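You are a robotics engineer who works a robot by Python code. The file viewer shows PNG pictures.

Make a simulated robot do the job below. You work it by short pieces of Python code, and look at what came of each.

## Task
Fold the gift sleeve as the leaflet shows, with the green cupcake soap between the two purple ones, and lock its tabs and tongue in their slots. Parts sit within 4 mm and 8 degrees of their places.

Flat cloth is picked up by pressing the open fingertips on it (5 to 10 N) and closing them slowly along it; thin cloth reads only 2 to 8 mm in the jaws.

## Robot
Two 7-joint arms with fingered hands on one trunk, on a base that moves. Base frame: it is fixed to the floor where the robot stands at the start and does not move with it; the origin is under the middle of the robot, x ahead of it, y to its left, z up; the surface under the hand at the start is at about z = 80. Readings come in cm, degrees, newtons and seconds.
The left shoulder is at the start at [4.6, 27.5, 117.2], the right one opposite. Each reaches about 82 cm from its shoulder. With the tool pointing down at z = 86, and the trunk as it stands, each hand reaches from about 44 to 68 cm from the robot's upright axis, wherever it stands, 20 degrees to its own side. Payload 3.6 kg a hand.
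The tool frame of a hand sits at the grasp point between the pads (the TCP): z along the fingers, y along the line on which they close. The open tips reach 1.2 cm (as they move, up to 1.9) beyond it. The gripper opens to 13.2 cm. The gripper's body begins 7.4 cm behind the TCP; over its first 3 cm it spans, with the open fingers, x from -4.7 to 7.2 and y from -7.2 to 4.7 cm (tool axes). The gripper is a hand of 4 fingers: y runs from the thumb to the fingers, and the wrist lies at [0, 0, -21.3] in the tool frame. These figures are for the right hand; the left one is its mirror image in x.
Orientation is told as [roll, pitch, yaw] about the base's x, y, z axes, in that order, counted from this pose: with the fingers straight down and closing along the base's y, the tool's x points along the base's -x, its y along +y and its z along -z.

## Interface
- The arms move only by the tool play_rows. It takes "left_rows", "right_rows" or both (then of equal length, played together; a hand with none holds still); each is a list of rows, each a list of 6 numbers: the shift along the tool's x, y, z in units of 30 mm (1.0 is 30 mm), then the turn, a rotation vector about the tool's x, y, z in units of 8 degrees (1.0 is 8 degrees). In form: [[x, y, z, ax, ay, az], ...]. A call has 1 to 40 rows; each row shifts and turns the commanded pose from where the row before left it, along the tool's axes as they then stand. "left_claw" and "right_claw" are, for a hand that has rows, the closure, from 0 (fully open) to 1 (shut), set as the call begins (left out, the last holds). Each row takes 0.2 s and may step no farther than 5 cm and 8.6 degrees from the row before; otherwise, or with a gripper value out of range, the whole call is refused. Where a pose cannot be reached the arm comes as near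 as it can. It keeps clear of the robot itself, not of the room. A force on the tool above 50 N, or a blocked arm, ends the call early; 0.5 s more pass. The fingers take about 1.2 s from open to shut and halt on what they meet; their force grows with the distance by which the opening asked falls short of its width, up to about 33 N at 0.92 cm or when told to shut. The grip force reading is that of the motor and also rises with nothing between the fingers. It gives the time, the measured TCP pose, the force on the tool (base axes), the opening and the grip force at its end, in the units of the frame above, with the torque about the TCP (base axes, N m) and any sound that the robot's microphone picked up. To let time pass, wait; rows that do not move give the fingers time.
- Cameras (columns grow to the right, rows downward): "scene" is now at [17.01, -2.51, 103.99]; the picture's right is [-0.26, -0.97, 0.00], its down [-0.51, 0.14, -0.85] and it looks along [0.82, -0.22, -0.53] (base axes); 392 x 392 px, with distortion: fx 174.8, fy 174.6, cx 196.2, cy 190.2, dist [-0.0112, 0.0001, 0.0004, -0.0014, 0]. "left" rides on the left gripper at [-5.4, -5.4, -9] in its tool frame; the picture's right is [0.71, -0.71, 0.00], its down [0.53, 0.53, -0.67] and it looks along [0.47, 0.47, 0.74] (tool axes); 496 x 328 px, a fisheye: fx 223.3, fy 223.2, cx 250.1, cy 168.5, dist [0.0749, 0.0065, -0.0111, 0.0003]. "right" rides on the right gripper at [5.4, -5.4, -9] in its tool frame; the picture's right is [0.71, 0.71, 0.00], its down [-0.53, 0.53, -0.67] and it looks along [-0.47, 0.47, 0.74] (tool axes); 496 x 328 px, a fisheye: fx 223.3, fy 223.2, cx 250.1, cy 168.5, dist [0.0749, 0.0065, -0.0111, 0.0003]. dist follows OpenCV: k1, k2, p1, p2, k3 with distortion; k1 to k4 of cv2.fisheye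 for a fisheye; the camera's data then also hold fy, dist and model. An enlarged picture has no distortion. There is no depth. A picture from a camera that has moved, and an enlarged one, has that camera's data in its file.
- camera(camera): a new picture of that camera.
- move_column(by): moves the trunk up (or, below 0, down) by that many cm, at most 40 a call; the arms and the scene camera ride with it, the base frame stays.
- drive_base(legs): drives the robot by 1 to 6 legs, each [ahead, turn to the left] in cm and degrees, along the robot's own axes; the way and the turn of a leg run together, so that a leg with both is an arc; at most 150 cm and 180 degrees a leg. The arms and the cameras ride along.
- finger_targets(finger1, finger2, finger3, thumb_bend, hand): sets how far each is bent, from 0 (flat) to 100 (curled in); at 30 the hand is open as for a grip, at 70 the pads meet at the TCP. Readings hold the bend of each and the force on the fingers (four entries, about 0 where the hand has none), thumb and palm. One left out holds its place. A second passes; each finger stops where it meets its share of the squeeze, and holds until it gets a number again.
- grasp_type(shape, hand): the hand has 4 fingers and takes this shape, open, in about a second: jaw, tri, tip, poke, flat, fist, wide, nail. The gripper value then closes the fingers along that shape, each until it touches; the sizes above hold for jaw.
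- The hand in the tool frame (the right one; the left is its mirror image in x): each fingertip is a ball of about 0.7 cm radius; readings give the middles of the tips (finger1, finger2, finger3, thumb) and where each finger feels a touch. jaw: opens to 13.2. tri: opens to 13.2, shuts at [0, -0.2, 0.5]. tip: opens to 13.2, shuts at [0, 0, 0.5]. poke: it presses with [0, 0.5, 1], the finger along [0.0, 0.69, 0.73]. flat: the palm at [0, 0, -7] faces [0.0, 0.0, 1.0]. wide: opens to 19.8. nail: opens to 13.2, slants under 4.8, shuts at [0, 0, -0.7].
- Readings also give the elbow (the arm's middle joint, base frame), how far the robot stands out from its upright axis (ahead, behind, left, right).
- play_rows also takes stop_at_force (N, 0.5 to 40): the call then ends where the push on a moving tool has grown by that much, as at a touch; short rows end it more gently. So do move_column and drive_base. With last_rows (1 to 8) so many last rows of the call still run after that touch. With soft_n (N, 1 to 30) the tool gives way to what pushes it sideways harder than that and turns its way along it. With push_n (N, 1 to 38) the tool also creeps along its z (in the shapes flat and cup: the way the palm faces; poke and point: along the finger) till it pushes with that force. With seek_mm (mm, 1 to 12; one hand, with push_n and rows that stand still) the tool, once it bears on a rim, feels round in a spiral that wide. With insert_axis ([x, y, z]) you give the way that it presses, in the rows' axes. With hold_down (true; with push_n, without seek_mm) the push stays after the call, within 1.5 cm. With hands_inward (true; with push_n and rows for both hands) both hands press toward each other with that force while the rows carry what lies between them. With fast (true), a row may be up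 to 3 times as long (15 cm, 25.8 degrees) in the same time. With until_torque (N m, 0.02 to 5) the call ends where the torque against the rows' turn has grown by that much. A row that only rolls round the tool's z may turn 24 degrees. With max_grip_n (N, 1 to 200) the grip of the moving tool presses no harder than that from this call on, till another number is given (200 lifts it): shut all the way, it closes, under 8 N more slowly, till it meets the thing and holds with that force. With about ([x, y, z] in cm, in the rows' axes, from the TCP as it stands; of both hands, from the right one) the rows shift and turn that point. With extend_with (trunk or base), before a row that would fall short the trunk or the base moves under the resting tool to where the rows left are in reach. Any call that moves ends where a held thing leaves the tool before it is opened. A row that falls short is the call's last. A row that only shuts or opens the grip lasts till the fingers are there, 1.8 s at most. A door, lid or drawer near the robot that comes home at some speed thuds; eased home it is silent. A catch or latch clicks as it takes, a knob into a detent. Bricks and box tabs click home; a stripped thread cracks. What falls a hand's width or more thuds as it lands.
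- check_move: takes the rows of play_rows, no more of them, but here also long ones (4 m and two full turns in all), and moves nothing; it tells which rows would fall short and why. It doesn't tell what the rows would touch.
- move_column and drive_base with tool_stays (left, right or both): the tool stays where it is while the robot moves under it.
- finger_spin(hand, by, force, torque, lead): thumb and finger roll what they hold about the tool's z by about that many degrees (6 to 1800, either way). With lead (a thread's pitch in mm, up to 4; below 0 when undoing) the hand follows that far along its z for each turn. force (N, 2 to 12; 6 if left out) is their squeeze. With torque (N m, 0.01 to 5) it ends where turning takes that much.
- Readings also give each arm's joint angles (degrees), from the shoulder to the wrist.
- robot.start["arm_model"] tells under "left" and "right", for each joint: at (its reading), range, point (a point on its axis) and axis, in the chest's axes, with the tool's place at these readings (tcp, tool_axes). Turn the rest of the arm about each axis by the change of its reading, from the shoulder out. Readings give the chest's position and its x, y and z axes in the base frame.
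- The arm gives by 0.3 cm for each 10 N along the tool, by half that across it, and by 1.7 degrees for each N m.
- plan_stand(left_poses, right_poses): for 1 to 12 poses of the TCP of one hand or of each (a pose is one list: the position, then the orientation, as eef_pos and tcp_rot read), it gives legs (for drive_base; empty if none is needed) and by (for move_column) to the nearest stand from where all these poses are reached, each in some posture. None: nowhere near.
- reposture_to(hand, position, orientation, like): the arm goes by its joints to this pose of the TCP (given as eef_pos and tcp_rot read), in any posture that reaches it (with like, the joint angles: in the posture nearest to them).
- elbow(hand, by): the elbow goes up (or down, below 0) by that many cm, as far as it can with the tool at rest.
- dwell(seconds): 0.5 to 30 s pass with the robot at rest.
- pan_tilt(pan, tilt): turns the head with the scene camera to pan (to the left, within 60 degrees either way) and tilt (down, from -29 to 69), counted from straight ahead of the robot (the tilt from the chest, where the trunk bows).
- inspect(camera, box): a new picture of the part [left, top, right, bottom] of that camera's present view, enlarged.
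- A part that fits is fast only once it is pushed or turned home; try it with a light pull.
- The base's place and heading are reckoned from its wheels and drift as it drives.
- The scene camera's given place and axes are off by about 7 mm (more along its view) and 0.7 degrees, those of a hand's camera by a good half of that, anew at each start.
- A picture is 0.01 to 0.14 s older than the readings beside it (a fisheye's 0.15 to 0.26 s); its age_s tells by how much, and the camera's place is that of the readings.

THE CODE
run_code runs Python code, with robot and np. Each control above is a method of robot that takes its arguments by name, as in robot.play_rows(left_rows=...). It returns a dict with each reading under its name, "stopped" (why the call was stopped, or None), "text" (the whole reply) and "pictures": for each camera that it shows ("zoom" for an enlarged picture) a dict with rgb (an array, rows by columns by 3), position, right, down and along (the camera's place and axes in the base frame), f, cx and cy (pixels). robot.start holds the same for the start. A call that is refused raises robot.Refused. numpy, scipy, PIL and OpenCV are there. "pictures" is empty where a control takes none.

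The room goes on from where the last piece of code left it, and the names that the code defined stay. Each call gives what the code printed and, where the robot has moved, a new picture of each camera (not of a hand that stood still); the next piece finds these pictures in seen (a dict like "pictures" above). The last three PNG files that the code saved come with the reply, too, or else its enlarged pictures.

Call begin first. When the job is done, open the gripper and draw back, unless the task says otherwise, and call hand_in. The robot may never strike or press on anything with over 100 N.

Request:
begin()

```text
The code runs in /workdir/runs/start0.
time: 0.0
left_eef_pos: [41.86, 1.78, 107.42]
left_tcp_rot: [0.0, 0.1, 0.0]
left_contact_force: [-0.1, -0.3, 0.0]
left_torque: [0.03, -0.02, 0.0]
left_grip_width: 13.21
left_grip_force: 0.0
left_shape: jaw
left_bend: [30.0, 30.0, 30.0, 30.0]
left_finger forces: [0.1, 0.0, 0.0, 0.0, 0.0, 0.1]
left_fingertips: [[-7.24, -0.07, 0.45], [0.09, 7.28, 0.5], [7.29, -0.05, 0.43], [0.05, -7.32, 0.47]]
left_joint angles: [105.3, 31.3, -72.8, 89.5, -73.1, 93.2, -9.1]
left_elbow: [34.48, 29.73, 126.42]
right_eef_pos: [33.11, -30.52, 105.79]
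right_tcp_rot: [0.0, 0.1, 0.1]
right_contact_force: [-0.4, -0.5, 0.0]
right_torque: [0.0, -0.01, -0.01]
right_grip_width: 13.18
right_grip_force: 0.2
right_shape: jaw
right_bend: [30.0, 30.0, 30.0, 30.0]
right_finger forces: [0.1, 0.0, 0.0, 0.1, 0.1, 0.0]
right_fingertips: [[7.22, 0.03, 0.47], [0.01, 7.21, 0.5], [-7.21, 0.05, 0.53], [0.02, -7.34, 0.48]]
right_joint angles: [66.5, 80.9, -38.3, 129.8, 108.2, -103.3, -22.8]
right_elbow: [19.65, -54.9, 119.74]
trunk travel left (down, up): [-42.5, 25.1]
robot x, y, heading: [0.09, 0.22, 0.1]
stands out: [49.9, 25.0, 36.1, 61.6]
chest position: [0.72, 0.03, 114.82]
chest axes: [[0.9996, 0.0, -0.0295], [0.0, 1.0, 0.0], [0.0295, 0.0, 0.9996]]
head pan, tilt: [-15.0, 31.9]
at 0 s; pictures: scene, right, left
```

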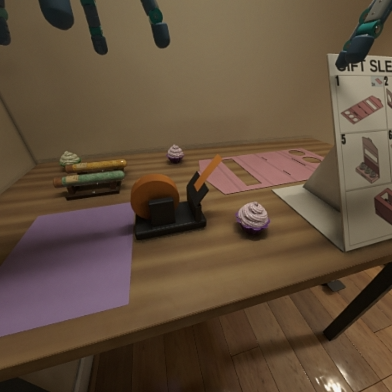

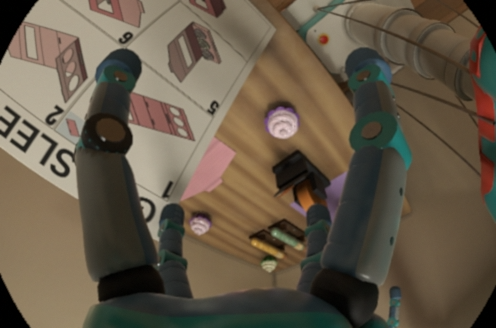

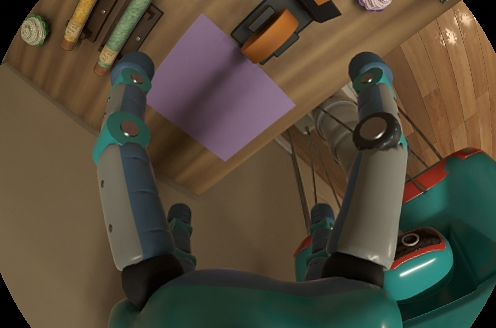

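```python
import json
print(robot.start.keys())
print(json.dumps(robot.start["arm_model"],default=str)[:3000])
from PIL import Image
r=robot.pan_tilt(pan=-42,tilt=25)
print(r['text'])
p=r['pictures']
print(p.keys())
for k,v in p.items(): print(k,{a:b for a,b in v.items() if a!='rgb'})
```

```text
dict_keys(['stopped', 'text', 'time', 'left_eef_pos', 'left_tcp_rot', 'left_contact_force', 'left_torque', 'left_grip_width', 'left_grip_force', 'left_shape', 'left_bend', 'left_finger forces', 'left_fingertips', 'left_joint angles', 'left_elbow', 'right_eef_pos', 'right_tcp_rot', 'right_contact_force', 'right_torque', 'right_grip_width', 'right_grip_force', 'right_shape', 'right_bend', 'right_finger forces', 'right_fingertips', 'right_joint angles', 'right_elbow', 'trunk travel left (down, up)', 'robot x, y, heading', 'stands out', 'chest position', 'chest axes', 'head pan, tilt', 'pictures', 'arm_model'])
{"left": {"at": [105.32, 31.35, -72.79, 89.46, -73.13, 93.23, -9.08], "range": [[-66.0, 170.0], [-23.0, 147.0], [-147.0, 147.0], [2.0, 144.0], [-164.0, 164.0], [-115.0, 115.0], [-172.0, 172.0]], "point": [[1.9, 21.46, 0.15], [3.83, 27.51, 2.58], [12.58, 28.99, 5.55], [33.43, 29.56, 12.66], [37.59, 20.97, 14.15], [40.64, 1.66, 15.35], [40.8, 1.66, 9.85]], "axis": [[0.0003, -0.9554, -0.2955], [-0.2651, -0.285, 0.9212], [-0.9349, -0.158, -0.3179], [0.3231, -0.0074, -0.9464], [-0.1559, 0.9859, -0.061], [0.987, 0.1578, 0.0291], [-0.0295, 0.0001, 0.9996]], "slides": [false, false, false, false, false, false, false], "tcp": [41.27, 1.66, -5.93], "tool_axes": [[-0.9996, 0.0, -0.0295], [0.0, 1.0, -0.0001], [0.0295, -0.0001, -0.9996]]}, "right": {"at": [66.53, 80.92, -38.26, 129.84, 108.17, -103.31, -22.84], "range": [[-66.0, 170.0], [-23.0, 147.0], [-147.0, 147.0], [2.0, 144.0], [-164.0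, 164.0], [-115.0, 115.0], [-172.0, 172.0]], "point": [[1.9, -21.45, 0.15], [3.74, -27.9, 1.31], [7.54, -36.41, 2.21], [18.8, -55.06, 5.49], [24.66, -48.07, 8.68], [31.92, -30.51, 13.42], [32.09, -30.51, 7.93]], "axis": [[-0.0003, -0.9553, 0.2956], [-0.3976, -0.2711, -0.8766], [0.4058, -0.9088, 0.097], [-0.4, -0.0812, 0.9129], [0.3709, 0.8965, 0.2422], [0.921, -0.3885, 0.0274], [0.0301, 0.0008, -0.9996]], "slides": [false, false, false, false, false, false, false], "tcp": [32.56, -30.49, -7.86], "tool_axes": [[-0.9996, 0.0004, -0.0301], [0.0003, 1.0, 0.0008], [0.0301, 0.0008, -0.9996]]}}
time: 1.3
left_eef_pos: [41.94, 1.78, 107.42]
left_tcp_rot: [0.0, 0.2, 0.0]
left_contact_force: [-0.1, 0.0, -0.5]
left_torque: [0.0, -0.02, -0.05]
left_grip_width: 13.21
left_grip_force: 0.0
left_shape: jaw
left_bend: [30.0, 30.0, 30.0, 30.0]
left_finger forces: [0.0, 0.0, 0.0, 0.1, 0.0, 0.1]
left_fingertips: [[-7.24, -0.07, 0.45], [0.09, 7.28, 0.5], [7.29, -0.05, 0.43], [0.05, -7.32, 0.47]]
left_joint angles: [105.2, 31.4, -72.8, 89.5, -73.2, 93.2, -9.1]
left_elbow: [34.5, 29.59, 126.38]
right_eef_pos: [33.13, -30.56, 105.63]
right_tcp_rot: [0.1, 0.2, 0.1]
right_contact_force: [-0.2, 0.0, 0.2]
right_torque: [0.0, 0.0, 0.03]
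right_grip_width: 13.18
right_grip_force: 0.1
right_shape: jaw
right_bend: [30.0, 30.0, 30.0, 30.0]
right_finger forces: [0.0, 0.0, 0.0, 0.1, 0.0, 0.1]
right_fingertips: [[7.22, 0.03, 0.47], [0.01, 7.21, 0.5], [-7.21, 0.05, 0.53], [0.02, -7.34, 0.48]]
right_joint angles: [66.5, 80.9, -38.3, 129.9, 108.1, -103.3, -22.8]
right_elbow: [19.65, -54.9, 119.74]
trunk travel left (down, up): [-42.5, 25.1]
robot x, y, heading: [0.09, 0.22, 0.1]
stands out: [49.9, 25.0, 36.1, 61.6]
chest position: [0.72, 0.03, 114.82]
chest axes: [[0.9996, 0.0, -0.0295], [0.0, 1.0, 0.0], [0.0295, 0.0, 0.9996]]
head pan, tilt: [-42.1, 25.0]
dict_keys([])
at 1 s; pictures: scene
```

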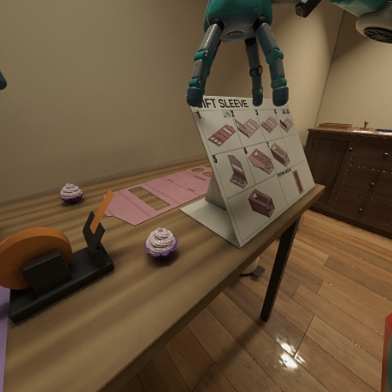

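```python
r=robot.inspect(camera="scene",box=[185,90,325,250])
print(r.keys(), r['text'])
z=r['pictures']['zoom']; print({a:b for a,b in z.items() if a!='rgb'}, z['rgb'].shape)
print({a:b for a,b in seen['scene'].items() if a!='rgb'})
r=robot.inspect(camera="right",box=[0,0,260,220])
```

```text
dict_keys(['stopped', 'text', '2.42 times; it has an f, cx and cy of its own', 'pictures']) 2.42 times; it has an f, cx and cy of its own
{'position': array([ 15.08,  -6.68, 105.18]), 'right': array([-6.698e-01, -7.425e-01,  5.000e-04]), 'down': array([-0.3144,  0.2829, -0.9062]), 'along': array([ 0.6727, -0.6071, -0.4229]), 'f': 422.8, 'cx': 51.5, 'cy': 245.8, 'age_s': 0.036} (392, 392, 3)
{'position': array([ 15.08,  -6.68, 105.18]), 'right': array([-6.698e-01, -7.425e-01,  5.000e-04]), 'down': array([-0.3144,  0.2829, -0.9062]), 'along': array([ 0.6727, -0.6071, -0.4229]), 'f': 174.8, 'cx': 196.2, 'cy': 190.2, 'fy': 174.6, 'dist': array([-0.0112,  0.0001,  0.0004, -0.0014,  0.    ]), 'model': 'radial', 'age_s': 0.036}
at 1 s; pictures: 004_zoom.png, 005_zoom.png
```

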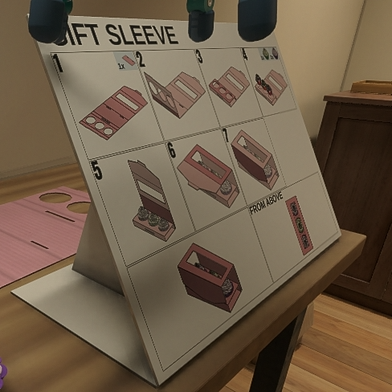

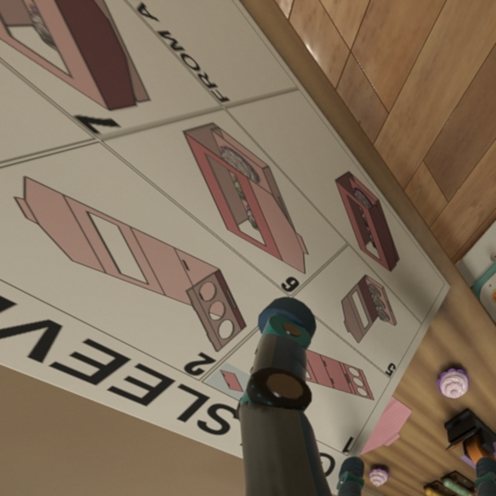

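```python
import cv2
def zoom(cam,box,name=None,scale=2):
    r=robot.inspect(camera=cam,box=[int(b) for b in box]); z=r['pictures']['zoom']
    if name:
        im=Image.fromarray(z['rgb']); im=im.resize((im.width*scale,im.height*scale),Image.LANCZOS); im.save(name)
    return z
a=zoom('scene',[200,105,265,170],'a.png')
b=zoom('scene',[245,100,310,165],'b.png')
c=zoom('scene',[235,160,305,230],'c.png')
```

```text
at 1 s; pictures: a.png, b.png, c.png
```

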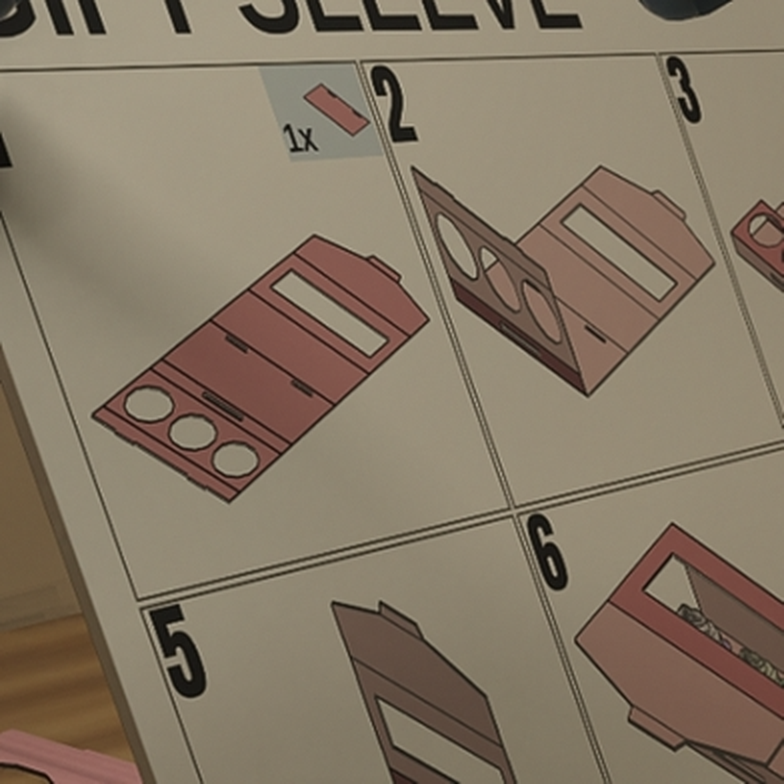

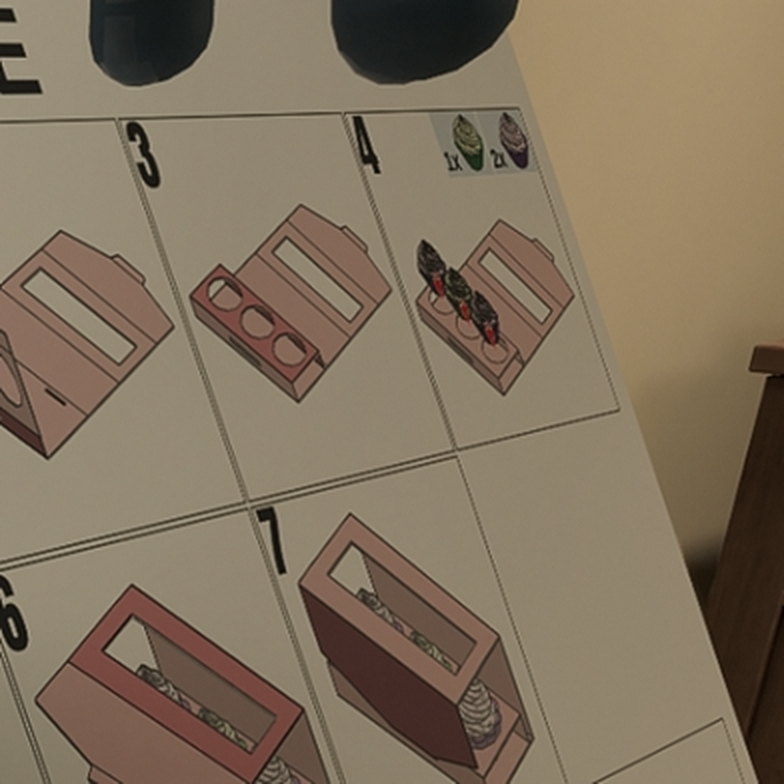

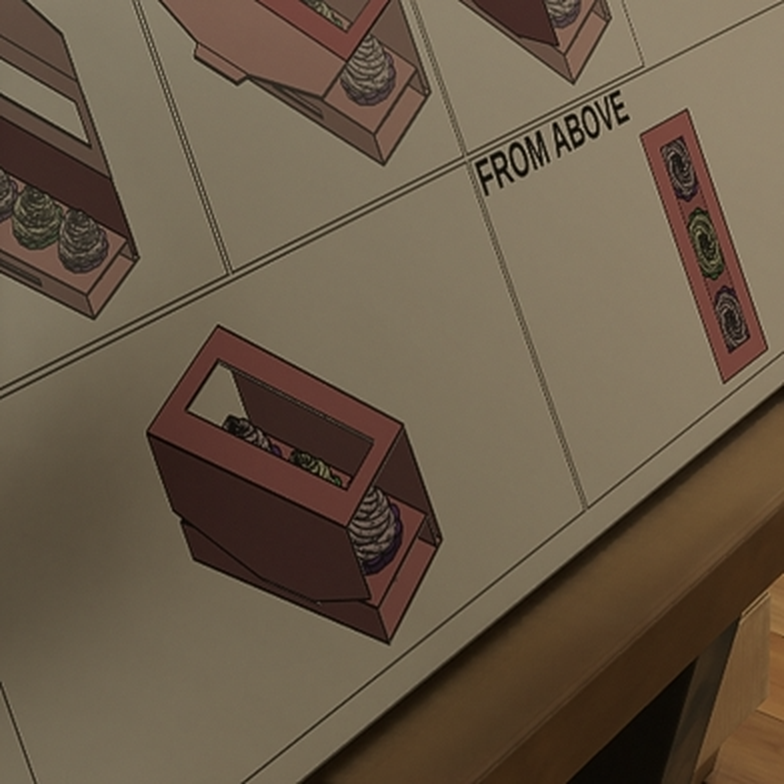

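```python
a=zoom('scene',[215,140,275,200],'a.png')
b=zoom('scene',[250,130,300,180],'b.png')
c=zoom('scene',[95,140,225,240],'c.png')
```

```text
at 1 s; pictures: a.png, b.png, c.png
```

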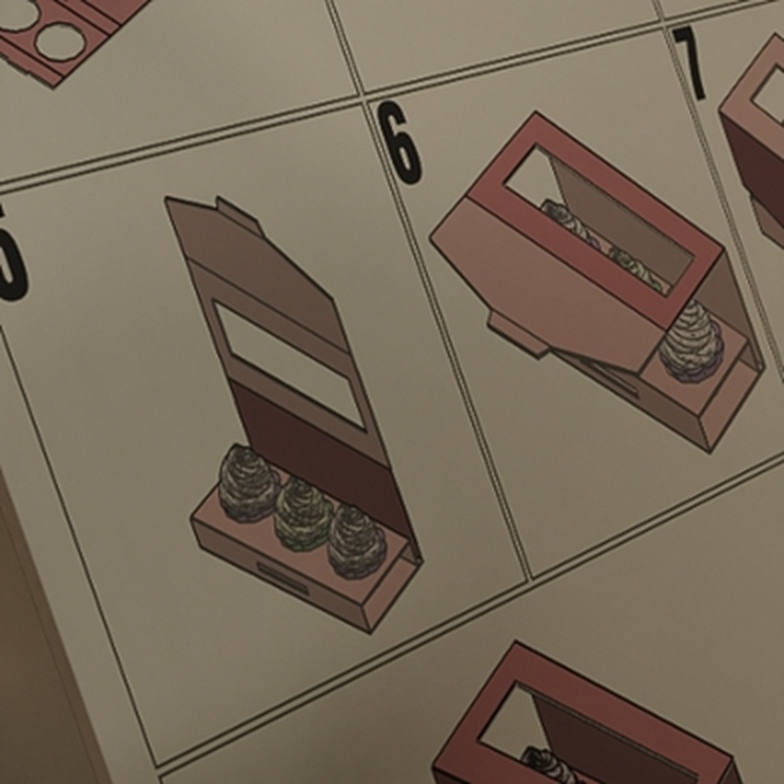

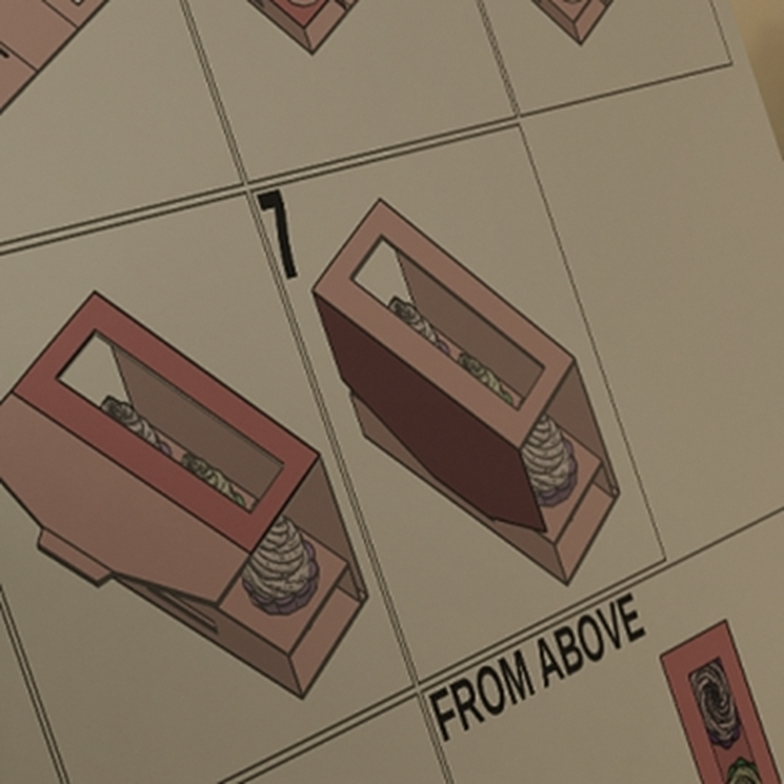

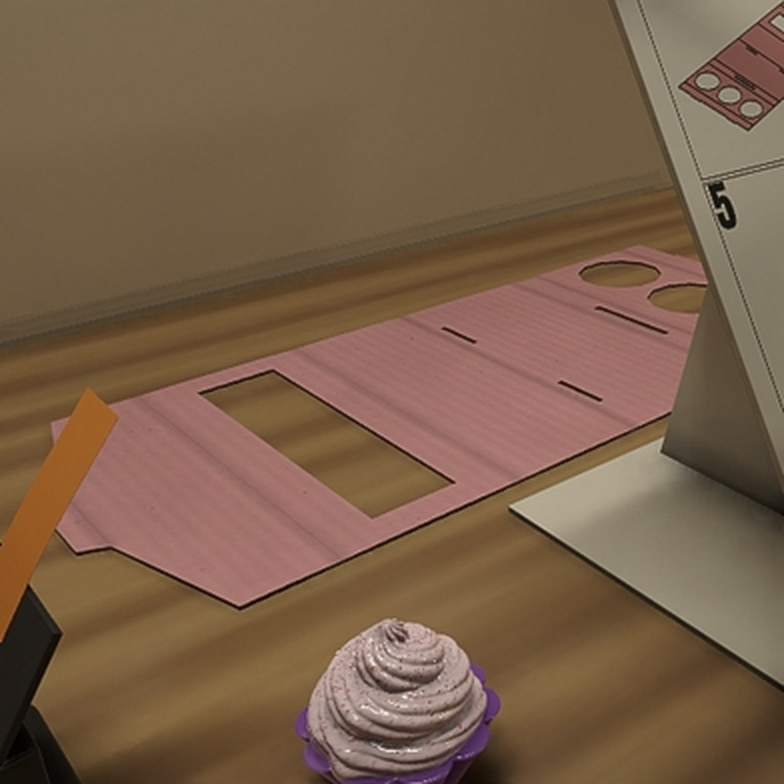

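```python
from scipy.spatial.transform import Rotation as Rot
np.set_printoptions(precision=2,suppress=True,linewidth=150)
R0=np.diag([-1.,1,-1])
S={}
def upd(r):
    for k,v in r.items():
        if k not in('pictures','text'): S[k]=v
    return r
def rpy2R(rpy): return Rot.from_euler('xyz',rpy,degrees=True).as_matrix()@R0
def R2rpy(R): return Rot.from_matrix(R@R0.T).as_euler('xyz',degrees=True)
def pose(h): return np.array(S[h+'_eef_pos'],float), rpy2R(S[h+'_tcp_rot'])
def show(h=None):
    for hh in ([h] if h else ['left','right']):
        print(hh,'pos',S[hh+'_eef_pos'],'rot',S[hh+'_tcp_rot'],'F',S[hh+'_contact_force'],'w',S[hh+'_grip_width'],'gf',S[hh+'_grip_force'],'ff',S[hh+'_finger forces'],'elb',S[hh+'_elbow'])
    print('t',S['time'],'stopped',S.get('stopped'))
def ray(c,u,v):
    if 'model' in c and c.get('dist') is not None:
        K=np.array([[c['f'],0,c['cx']],[0,c['fy'],c['cy']],[0,0,1]])
        pt=np.array([[[u,v]]],float)
        if c['model']=='radial': q=cv2.undistortPoints(pt,K,np.array(c['dist']))[0,0]
        else: q=cv2.fisheye.undistortPoints(pt,K,np.array(c['dist']).reshape(4,1))[0,0]
    else: q=[(u-c['cx'])/c['f'],(v-c['cy'])/c['f']]
    d=q[0]*np.array(c['right'])+q[1]*np.array(c['down'])+np.array(c['along'])
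    return np.array(c['position'],float), d/np.linalg.norm(d)
def onz(c,u,v,z=80.):
    o,d=ray(c,u,v); return o+d*(z-o[2])/d[2]
def proj(c,P):
    P=np.atleast_2d(np.array(P,float))-np.array(c['position'])
    X=np.stack([P@np.array(c['right']),P@np.array(c['down']),P@np.array(c['along'])],1)
    if 'model' in c and c.get('dist') is not None:
        K=np.array([[c['f'],0,c['cx']],[0,c['fy'],c['cy']],[0,0,1]])
        if c['model']=='radial': q=cv2.projectPoints(X,np.zeros(3),np.zeros(3),K,np.array(c['dist']))[0][:,0]
        else: q=cv2.fisheye.projectPoints(X.reshape(-1,1,3),np.zeros(3),np.zeros(3),K,np.array(c['dist']).reshape(4,1))[0][:,0]
    else: q=X[:,:2]/X[:,2:]*c['f']+[c['cx'],c['cy']]
    return q
def tri(obs):
    A=np.zeros((3,3));b=np.zeros(3);rs=[]
    for c,u,v in obs:
        o,d=ray(c,u,v);M=np.eye(3)-np.outer(d,d);A+=M;b+=M@o;rs.append((o,M))
    P=np.linalg.solve(A,b); return P,[round(float(np.linalg.norm(M@(P-o))),2) for o,M in rs]
def save(c,name,scale=2):
    im=Image.fromarray(c['rgb'] if isinstance(c,dict) else c); im.resize((int(im.width*scale),int(im.height*scale)),Image.LANCZOS).save(name)
def cam(n): return robot.camera(camera=n)['pictures'][n]
sc0=robot.start['pictures']['scene']; sc1=seen['scene']
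upd(robot.move_column(by=22)); show()
upd(robot.pan_tilt(pan=-15,tilt=45))
sc2=cam('scene'); save(sc2,'a.png',2.5)
print({a:b for a,b in sc2.items() if a!='rgb'})
```

```text
left pos [41.97, 1.73, 129.38] rot [0.0, 0.2, 0.0] F [-0.7, -0.3, -0.1] w 13.21 gf 0.2 ff [0.0, 0.1, 0.0, 0.0, 0.0, 0.0] elb [34.59, 29.44, 146.84]
right pos [33.05, -30.52, 127.7] rot [0.1, 0.2, 0.1] F [0.4, 0.3, -0.2] w 13.18 gf 0.2 ff [0.0, 0.0, 0.1, 0.0, 0.0, 0.1] elb [20.03, -54.66, 139.92]
t 4.5 stopped None
{'position': array([ 16.03,  -2.27, 124.01]), 'right': array([-0.26, -0.97,  0.  ]), 'down': array([-0.68,  0.18, -0.71]), 'along': array([ 0.68, -0.18, -0.71]), 'f': 174.8, 'cx': 196.2, 'cy': 190.2, 'fy': 174.6, 'dist': array([-0.01,  0.  ,  0.  , -0.  ,  0.  ]), 'model': 'radial', 'age_s': 0.03}
at 6 s; pictures: scene, right, left, a.png
```

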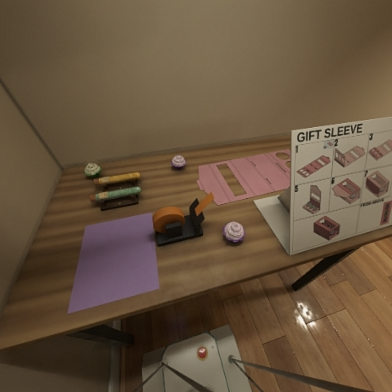

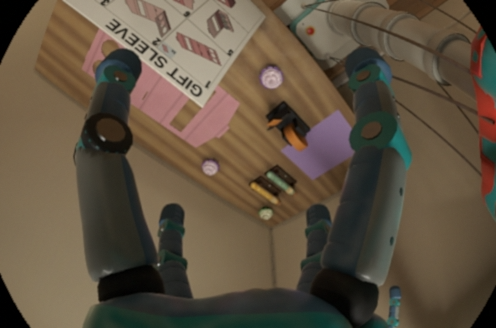

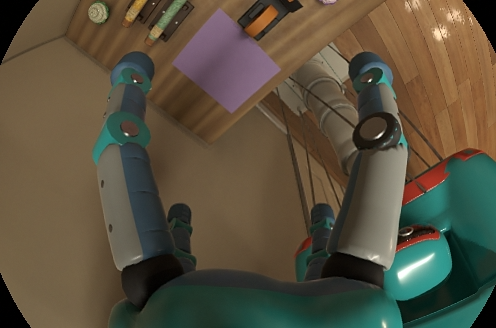

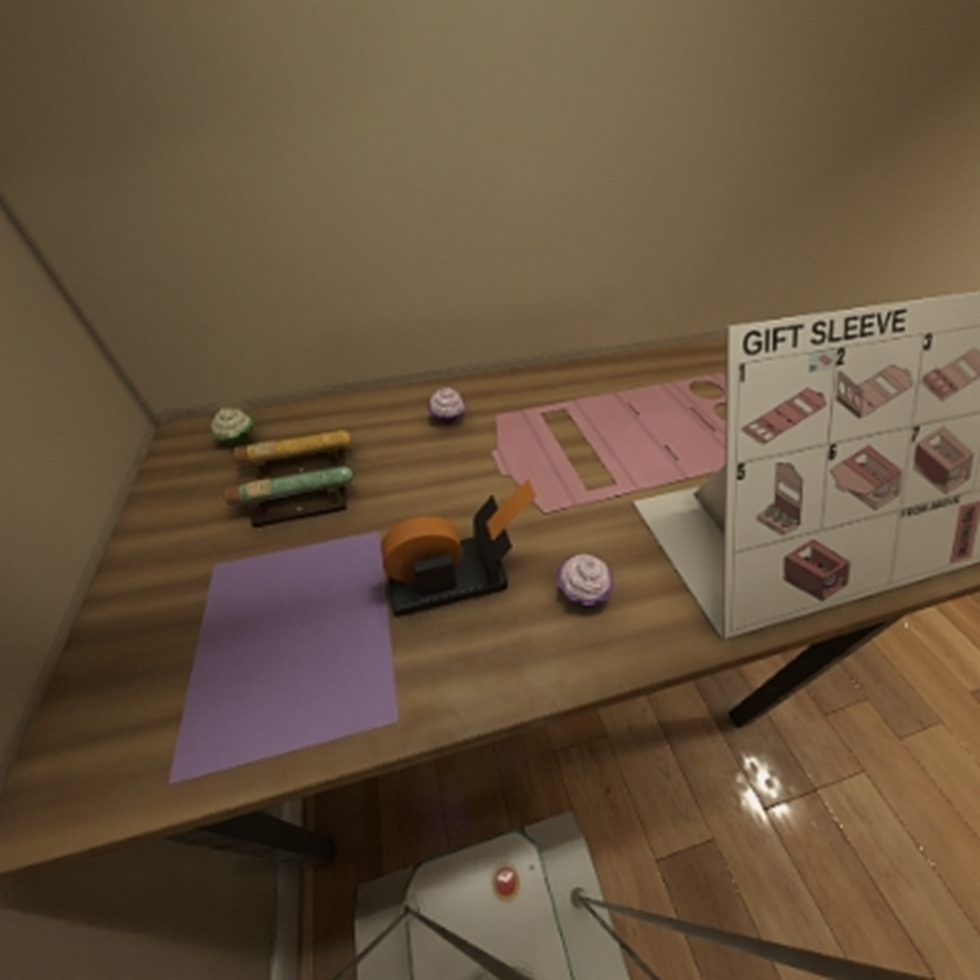

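```python
def ortho(c,x0,x1,y0,y1,z=80.,s=10,name=None,grid=5,rgb=None):
    # image up = +x, left = +y
    xs=np.arange(x1,x0,-1/s); ys=np.arange(y1,y0,-1/s)
    X,Y=np.meshgrid(xs,ys,indexing='ij')
    P=np.stack([X.ravel(),Y.ravel(),np.full(X.size,z)],1)
    q=proj(c,P).astype(np.float32)
    beh=((P-np.array(c['position']))@np.array(c['along']))<=0.1
    q[beh]=-10
    im=cv2.remap(c['rgb'],q[:,0].reshape(X.shape),q[:,1].reshape(X.shape),cv2.INTER_CUBIC)
    if grid:
        ov=im.copy()
        for x in np.arange(np.ceil(x0/grid)*grid,x1,grid):
            r=int(round((x1-x)*s)); cv2.line(ov,(0,r),(im.shape[1],r),(0,255,255),1)
        for y in np.arange(np.ceil(y0/grid)*grid,y1,grid):
            r=int(round((y1-y)*s)); cv2.line(ov,(r,0),(r,im.shape[0]),(0,255,255),1)
        im=cv2.addWeighted(im,0.8,ov,0.2,0)
        for x in np.arange(np.ceil(x0/grid)*grid,x1,grid):
            r=int(round((x1-x)*s)); cv2.putText(im,'%g'%x,(2,r-2),0,0.4,(255,255,0),1)
        for y in np.arange(np.ceil(y0/grid)*grid,y1,grid):
            r=int(round((y1-y)*s)); cv2.putText(im,'%g'%y,(r+2,12),0,0.4,(255,255,0),1)
    if name: Image.fromarray(im).save(name)
    return im
rc2=seen['right']; lc2=seen['left']
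ortho(sc2,20,100,-90,50,s=8,name='a.png',grid=10)
ortho(rc2,20,100,-90,50,s=8,name='b.png',grid=10)
```

```text
at 6 s; pictures: a.png, b.png
```

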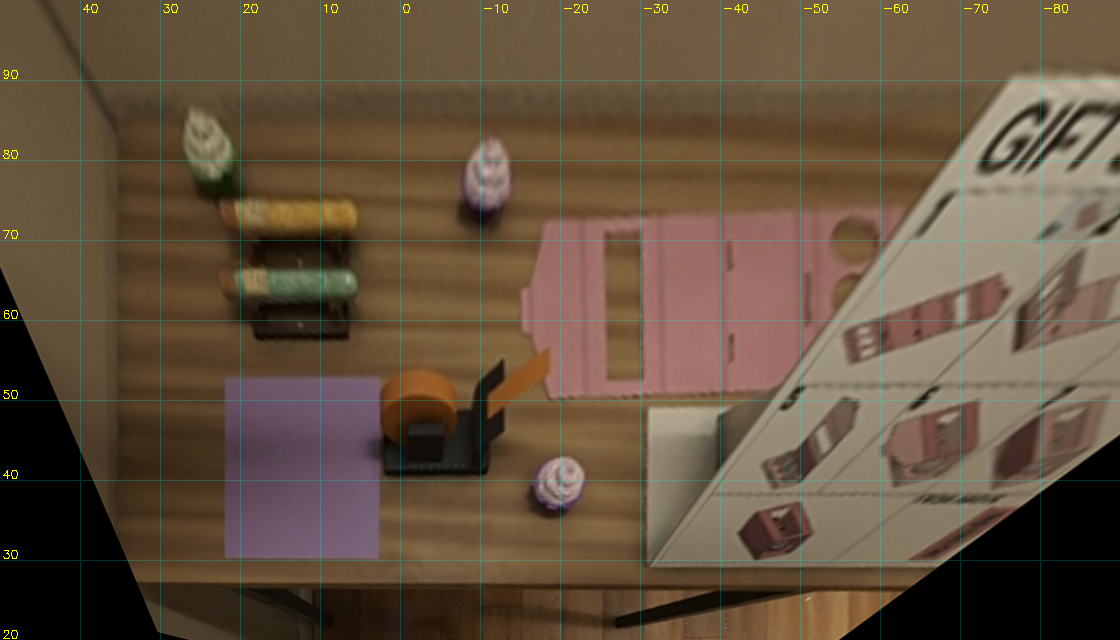

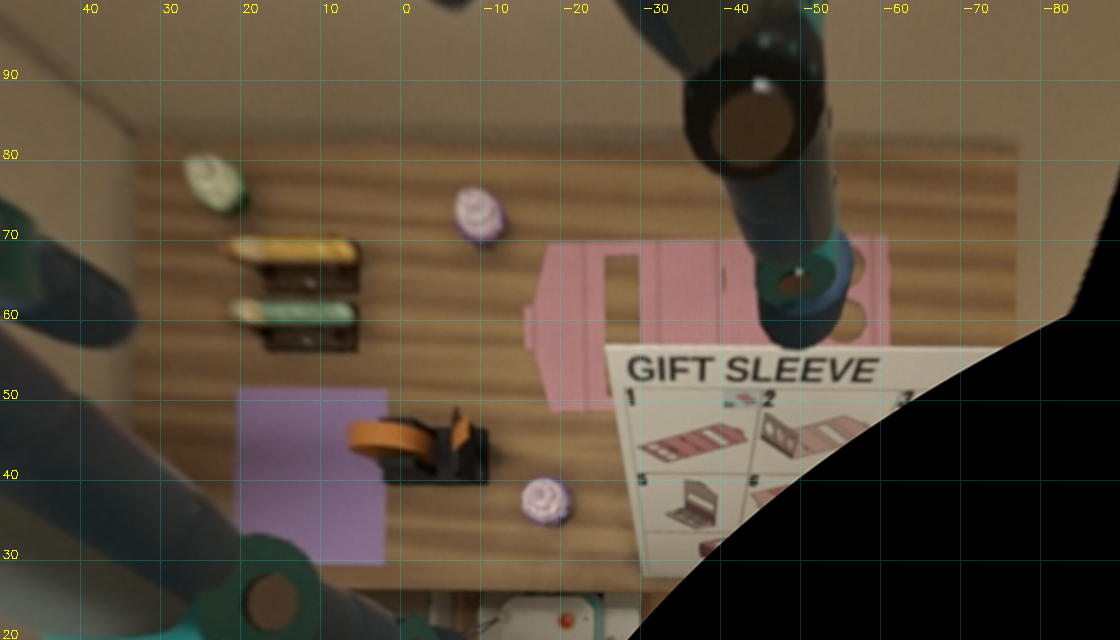

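```python
def interp(p0,Ra,p1,Rb,step=2.5,ang=6.,n=None):
    rv=Rot.from_matrix(Ra.T@Rb).as_rotvec()
    if n is None: n=max(1,int(np.ceil(max(np.linalg.norm(p1-p0)/step,np.degrees(np.linalg.norm(rv))/ang)-1e-6)))
    return [(p0+(p1-p0)*k/n,Ra@Rot.from_rotvec(rv*k/n).as_matrix()) for k in range(1,n+1)]
def torows(p,R,poses):
    rows=[]
    for p1,R1 in poses:
        d=R.T@(p1-p)/3.; w=np.degrees(Rot.from_matrix(R.T@R1).as_rotvec())/8.
        rows.append([float(x) for x in list(d)+list(w)]); p,R=p1,R1
    return rows
def asR(o,Rc):
    if o is None: return Rc
    o=np.array(o,float)
    return o if o.shape==(3,3) else rpy2R(o)
def plan(h,wps,step=2.5,ang=6.):
    p,R=pose(h); poses=[]; pc,Rc=p,R
    for w in wps:
        p1=np.array(w[0],float) if w[0] is not None else pc; R1=asR(w[1],Rc)
        poses+=interp(pc,Rc,p1,R1,step,ang); pc,Rc=p1,R1
    return torows(p,R,poses)
def path(h,wps,step=2.5,ang=6.,claw=None,quiet=False,**kw):
    rows=plan(h,wps,step,ang)
    for i in range(0,len(rows),40):
        a={h+'_rows':rows[i:i+40]}
        if claw is not None: a[h+'_claw']=claw
        r=upd(robot.play_rows(**a,**kw))
        snd(r)
        if r['stopped']: break
    if not quiet: show(h)
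    return r
KN=set(robot.start.keys())
def snd(r):
    ex={k:v for k,v in r.items() if k not in KN}
    if ex: print('  extra:',ex)
def go(h,p=None,o=None,**kw): return path(h,[(p,o)],**kw)
def rel(h,d,**kw): return go(h,pose(h)[0]+np.array(d,float),None,**kw)
def chk(h,wps):
    rows=plan(h,wps,step=6,ang=15)
    r=robot.check_move(**{h+'_rows':rows[:40]}); print(len(rows),r['text']); return r
def claw(h,c,n=3,**kw):
    r=upd(robot.play_rows(**{h+'_rows':[[0]*6]*n,h+'_claw':c},**kw)); snd(r); show(h); return r
def shape(h,s):
    r=upd(robot.grasp_type(shape=s,hand=h)); print(h,s,'tips',S[h+'_fingertips'],'bend',S[h+'_bend'],'w',S[h+'_grip_width']); return r
chk('right',[([56,-42,118],[0,0,0])])
shape('right','fist')
r=go('right',[56,-45,118],[0,0,0])
print(r['text'])
```

```text
5 every row is in reach
right fingertips at the last pose, as now bent (base frame): [[48.8, -42.0, 117.6], [56.0, -34.8, 117.7], [63.2, -42.1, 117.7], [56.0, -49.3, 117.7]]
right fist tips [[0.24, -0.06, -0.34], [0.02, 0.72, 0.27], [-0.32, 0.01, -0.25], [0.0, 0.73, -1.19]] bend [75.0, 71.0, 74.0, 79.0] w 0.0
  extra: {"right joints allow a turn about the tool's z of": [250.0, -90.0]}
right pos [56.02, -45.04, 118.01] rot [0.1, 0.0, 0.1] F [-0.4, -0.2, -0.7] w 0.0 gf 0.0 ff [0.0, 0.0, 0.0, 0.0, 0.0, 0.0] elb [27.11, -48.5, 136.27]
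t 10.3 stopped None
time: 10.3
left_eef_pos: [41.95, 1.81, 129.54]
left_tcp_rot: [0.0, 0.2, 0.0]
left_contact_force: [-0.4, -0.6, 0.2]
left_torque: [-0.03, 0.01, 0.0]
left_grip_width: 13.21
left_grip_force: 0.0
left_shape: jaw
left_bend: [30.0, 30.0, 30.0, 30.0]
left_finger forces: [0.0, 0.0, 0.1, 0.0, 0.1, 0.0]
left_fingertips: [[-7.24, -0.07, 0.45], [0.09, 7.28, 0.5], [7.29, -0.05, 0.43], [0.05, -7.32, 0.47]]
left_joint angles: [101.2, 29.6, -68.7, 87.6, -76.0, 96.8, -9.6]
left_elbow: [34.15, 29.52, 146.74]
right_eef_pos: [56.02, -45.04, 118.01]
right_tcp_rot: [0.1, 0.0, 0.1]
right_contact_force: [-0.4, -0.2, -0.7]
right_torque: [-0.02, -0.01, 0.02]
right_grip_width: 0.0
right_grip_force: 0.0
right_shape: fist
right_bend: [79.0, 77.0, 79.0, 96.0]
right_finger forces: [0.0, 0.0, 0.0, 0.0, 0.0, 0.0]
right_fingertips: [[0.47, 0.02, -1.47], [0.05, 0.76, -1.2], [-0.5, -0.02, -1.4], [0.04, 0.95, -2.33]]
right_joint angles: [68.4, 59.9, -52.9, 60.5, 82.2, -96.8, -77.1]
right_elbow: [27.11, -48.5, 136.27]
right joints allow a turn about the tool's z of: [250.0, -90.0]
trunk travel left (down, up): [-64.5, 3.1]
robot x, y, heading: [0.09, 0.22, 0.1]
stands out: [61.5, 25.0, 36.0, 55.4]
chest position: [0.19, -0.05, 136.53]
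chest axes: [[1.0, 0.0, -0.0016], [0.0, 1.0, 0.0], [0.0016, 0.0, 1.0]]
head pan, tilt: [-15.1, 44.9]
at 10 s; pictures: scene, right
```

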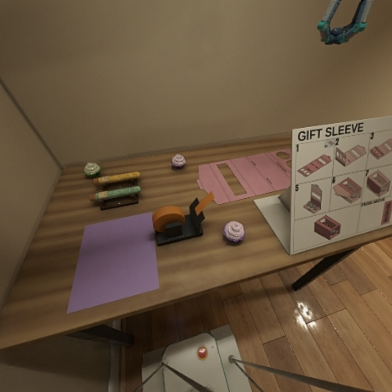

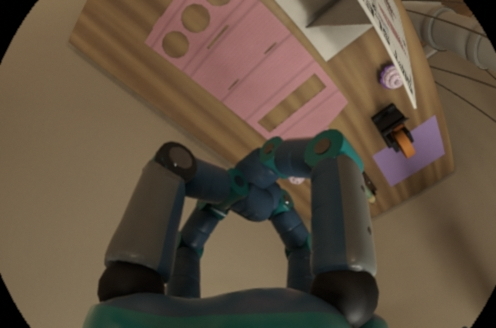

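```python
KN.add("right joints allow a turn about the tool's z of"); KN.add("left joints allow a turn about the tool's z of")
rc3=seen['right']
P,e=tri([(sc2,729/2.5,326/2.5),(rc2,203,107),(rc3,415,108),(sc0,326,55)]); print('leaflet top-left',P,e)
go('right',[56,-58,112],[0,0,0])
rc4=cam('right')
z=zoom('right',[140,10,360,170],'a.png')
ortho(z,45,75,-68,-10,s=20,name='b.png',grid=5)
```

```text
leaflet top-left [ 43.63 -30.36 107.12] [0.42, 0.74, 0.64, 0.57]
right pos [56.01, -58.02, 112.03] rot [0.1, -0.2, 0.0] F [-0.5, 0.0, -0.1] w 0.0 gf 0.0 ff [0.0, 0.1, 0.0, 0.0, 0.1, 0.0] elb [29.88, -44.99, 135.16]
t 12.1 stopped None
at 12 s; pictures: scene, right, a.png, b.png
```

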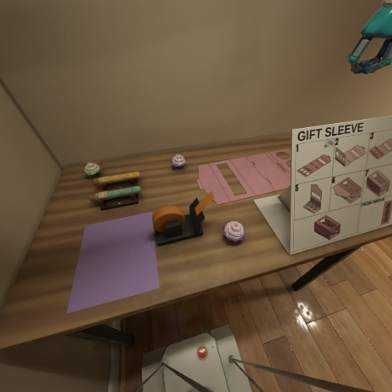

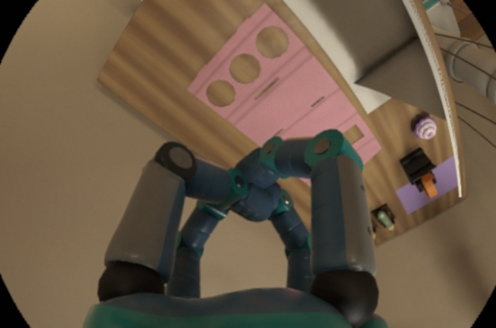

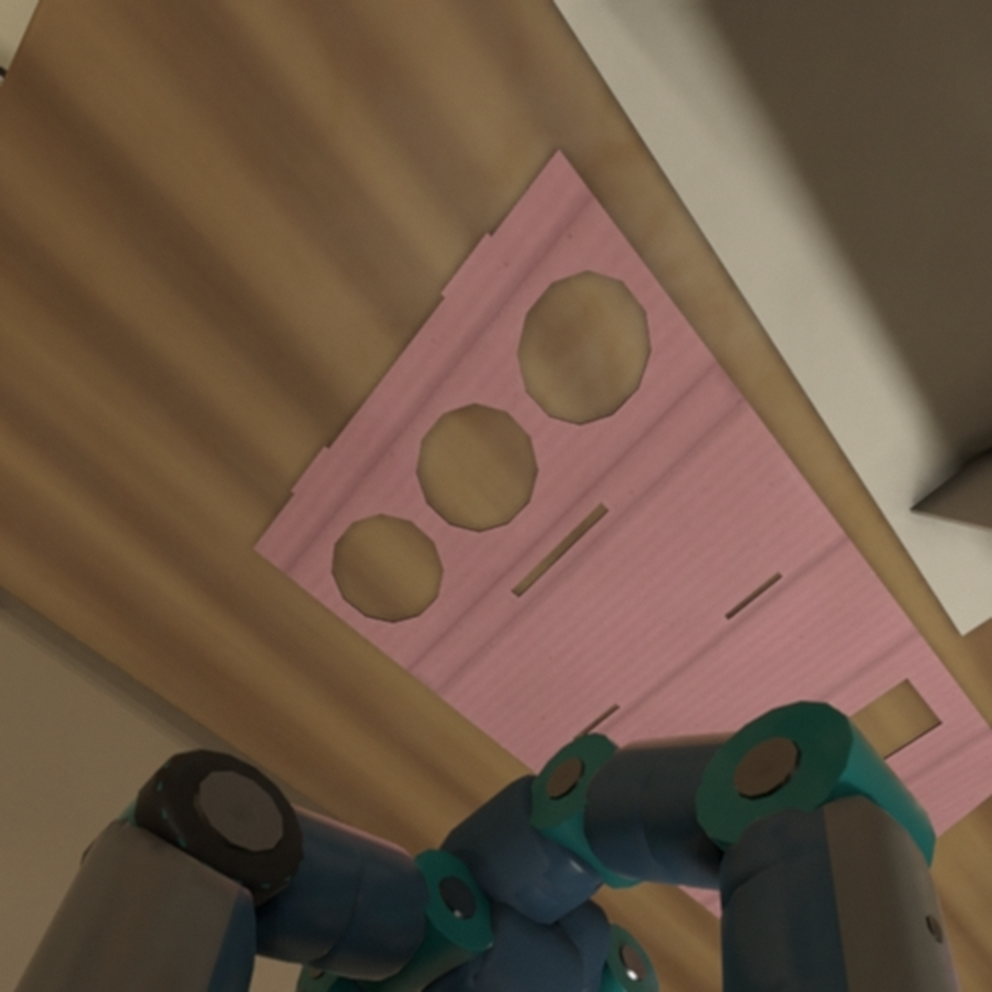

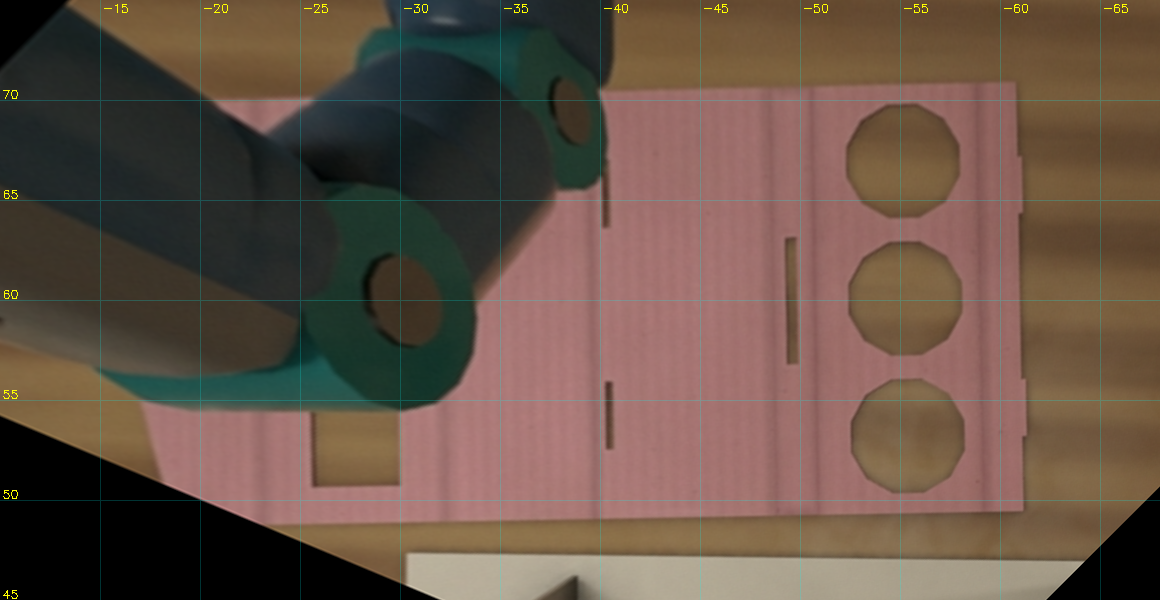

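```python
go('right',[52,-45,125],[0,0,0],quiet=True)
go('left',[45,0,122],[0,0,0])
upd(robot.pan_tilt(pan=0,tilt=0))
ims=[]
def handshot(lbl):
    z=zoom('scene',[126,100,266,240]); im=z['rgb'].copy(); cv2.putText(im,lbl,(5,20),0,0.6,(255,255,0),2); ims.append(im); return z
sc=cam('scene'); print(proj(sc,[[45,0,122],[45,0,143]]))
for s in ['jaw','tip','nail','poke','flat','tri']:
    shape('left',s); r=upd(robot.dwell(seconds=0.5)); print('   ',S['left_fingertips'],S['left_bend']); handshot(s)
save(np.vstack([np.hstack(ims[:3]),np.hstack(ims[3:])]),'a.png',1.2)
```

```text
left pos [45.0, 0.09, 122.04] rot [-0.1, -0.3, 0.0] F [-0.6, -0.3, 0.2] w 13.21 gf 0.1 ff [0.1, 0.1, 0.0, 0.0, 0.0, 0.0] elb [34.91, 27.37, 142.74]
t 16.3 stopped None
[[196.51 251.87]
 [196.5  119.  ]]
left jaw tips [[-7.24, -0.07, 0.45], [0.09, 7.28, 0.5], [7.29, -0.05, 0.43], [0.05, -7.32, 0.47]] bend [30.0, 30.0, 30.0, 30.0] w 13.21
    [[-7.24, -0.07, 0.45], [0.09, 7.28, 0.5], [7.29, -0.05, 0.43], [0.05, -7.32, 0.47]] [30.0, 30.0, 30.0, 30.0]
left tip tips [[-9.34, 0.06, -0.72], [0.09, 7.28, 0.5], [9.29, -0.02, -0.68], [0.05, -7.32, 0.47]] bend [9.0, 30.0, 9.0, 22.0] w 13.21
    [[-9.59, 0.02, -0.96], [0.09, 7.28, 0.5], [9.64, -0.01, -1.03], [0.05, -7.32, 0.47]] [5.0, 30.0, 5.0, 30.0]
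left nail tips [[-9.59, 0.02, -0.96], [0.09, 7.28, 0.5], [9.64, -0.01, -1.03], [0.05, -7.32, 0.47]] bend [5.0, 30.0, 5.0, 30.0] w 13.18
    [[-9.59, 0.02, -0.96], [0.09, 7.28, 0.5], [9.64, -0.01, -1.03], [0.05, -7.32, 0.47]] [5.0, 30.0, 5.0, 30.0]
left poke tips [[-1.68, -0.04, -2.46], [-0.05, 1.74, -2.5], [1.75, 0.0, -2.37], [-0.04, 0.2, 0.49]] bend [77.0, 77.0, 77.0, 92.0] w 0.03
    [[-1.89, 0.06, -2.73], [-0.01, 1.91, -2.68], [1.91, -0.02, -2.79], [0.0, -0.06, 0.47]] [76.0, 76.0, 76.0, 91.0]
left flat tips [[-1.83, -0.04, 1.22], [0.02, 2.23, 1.37], [1.82, 0.03, 1.2], [0.02, 1.8, -0.31]] bend [59.0, 56.0, 59.0, 80.0] w 12.6
    [[-1.71, 0.0, 1.21], [-0.01, 2.48, 1.43], [1.65, -0.02, 1.18], [-0.01, 1.72, -0.3]] [60.0, 55.0, 60.0, 81.0]
left tri tips [[-6.47, -0.03, 1.05], [-0.03, 7.08, 0.63], [6.54, 0.01, 0.96], [-0.02, -6.7, 0.87]] bend [33.0, 31.0, 33.0, 30.0] w 13.22
    [[-6.81, -0.04, 0.84], [-0.03, 7.29, 0.51], [6.75, 0.01, 0.8], [-0.02, -7.24, 0.53]] [31.0, 30.0, 31.0, 31.0]
at 27 s; pictures: scene, right, left, a.png
```

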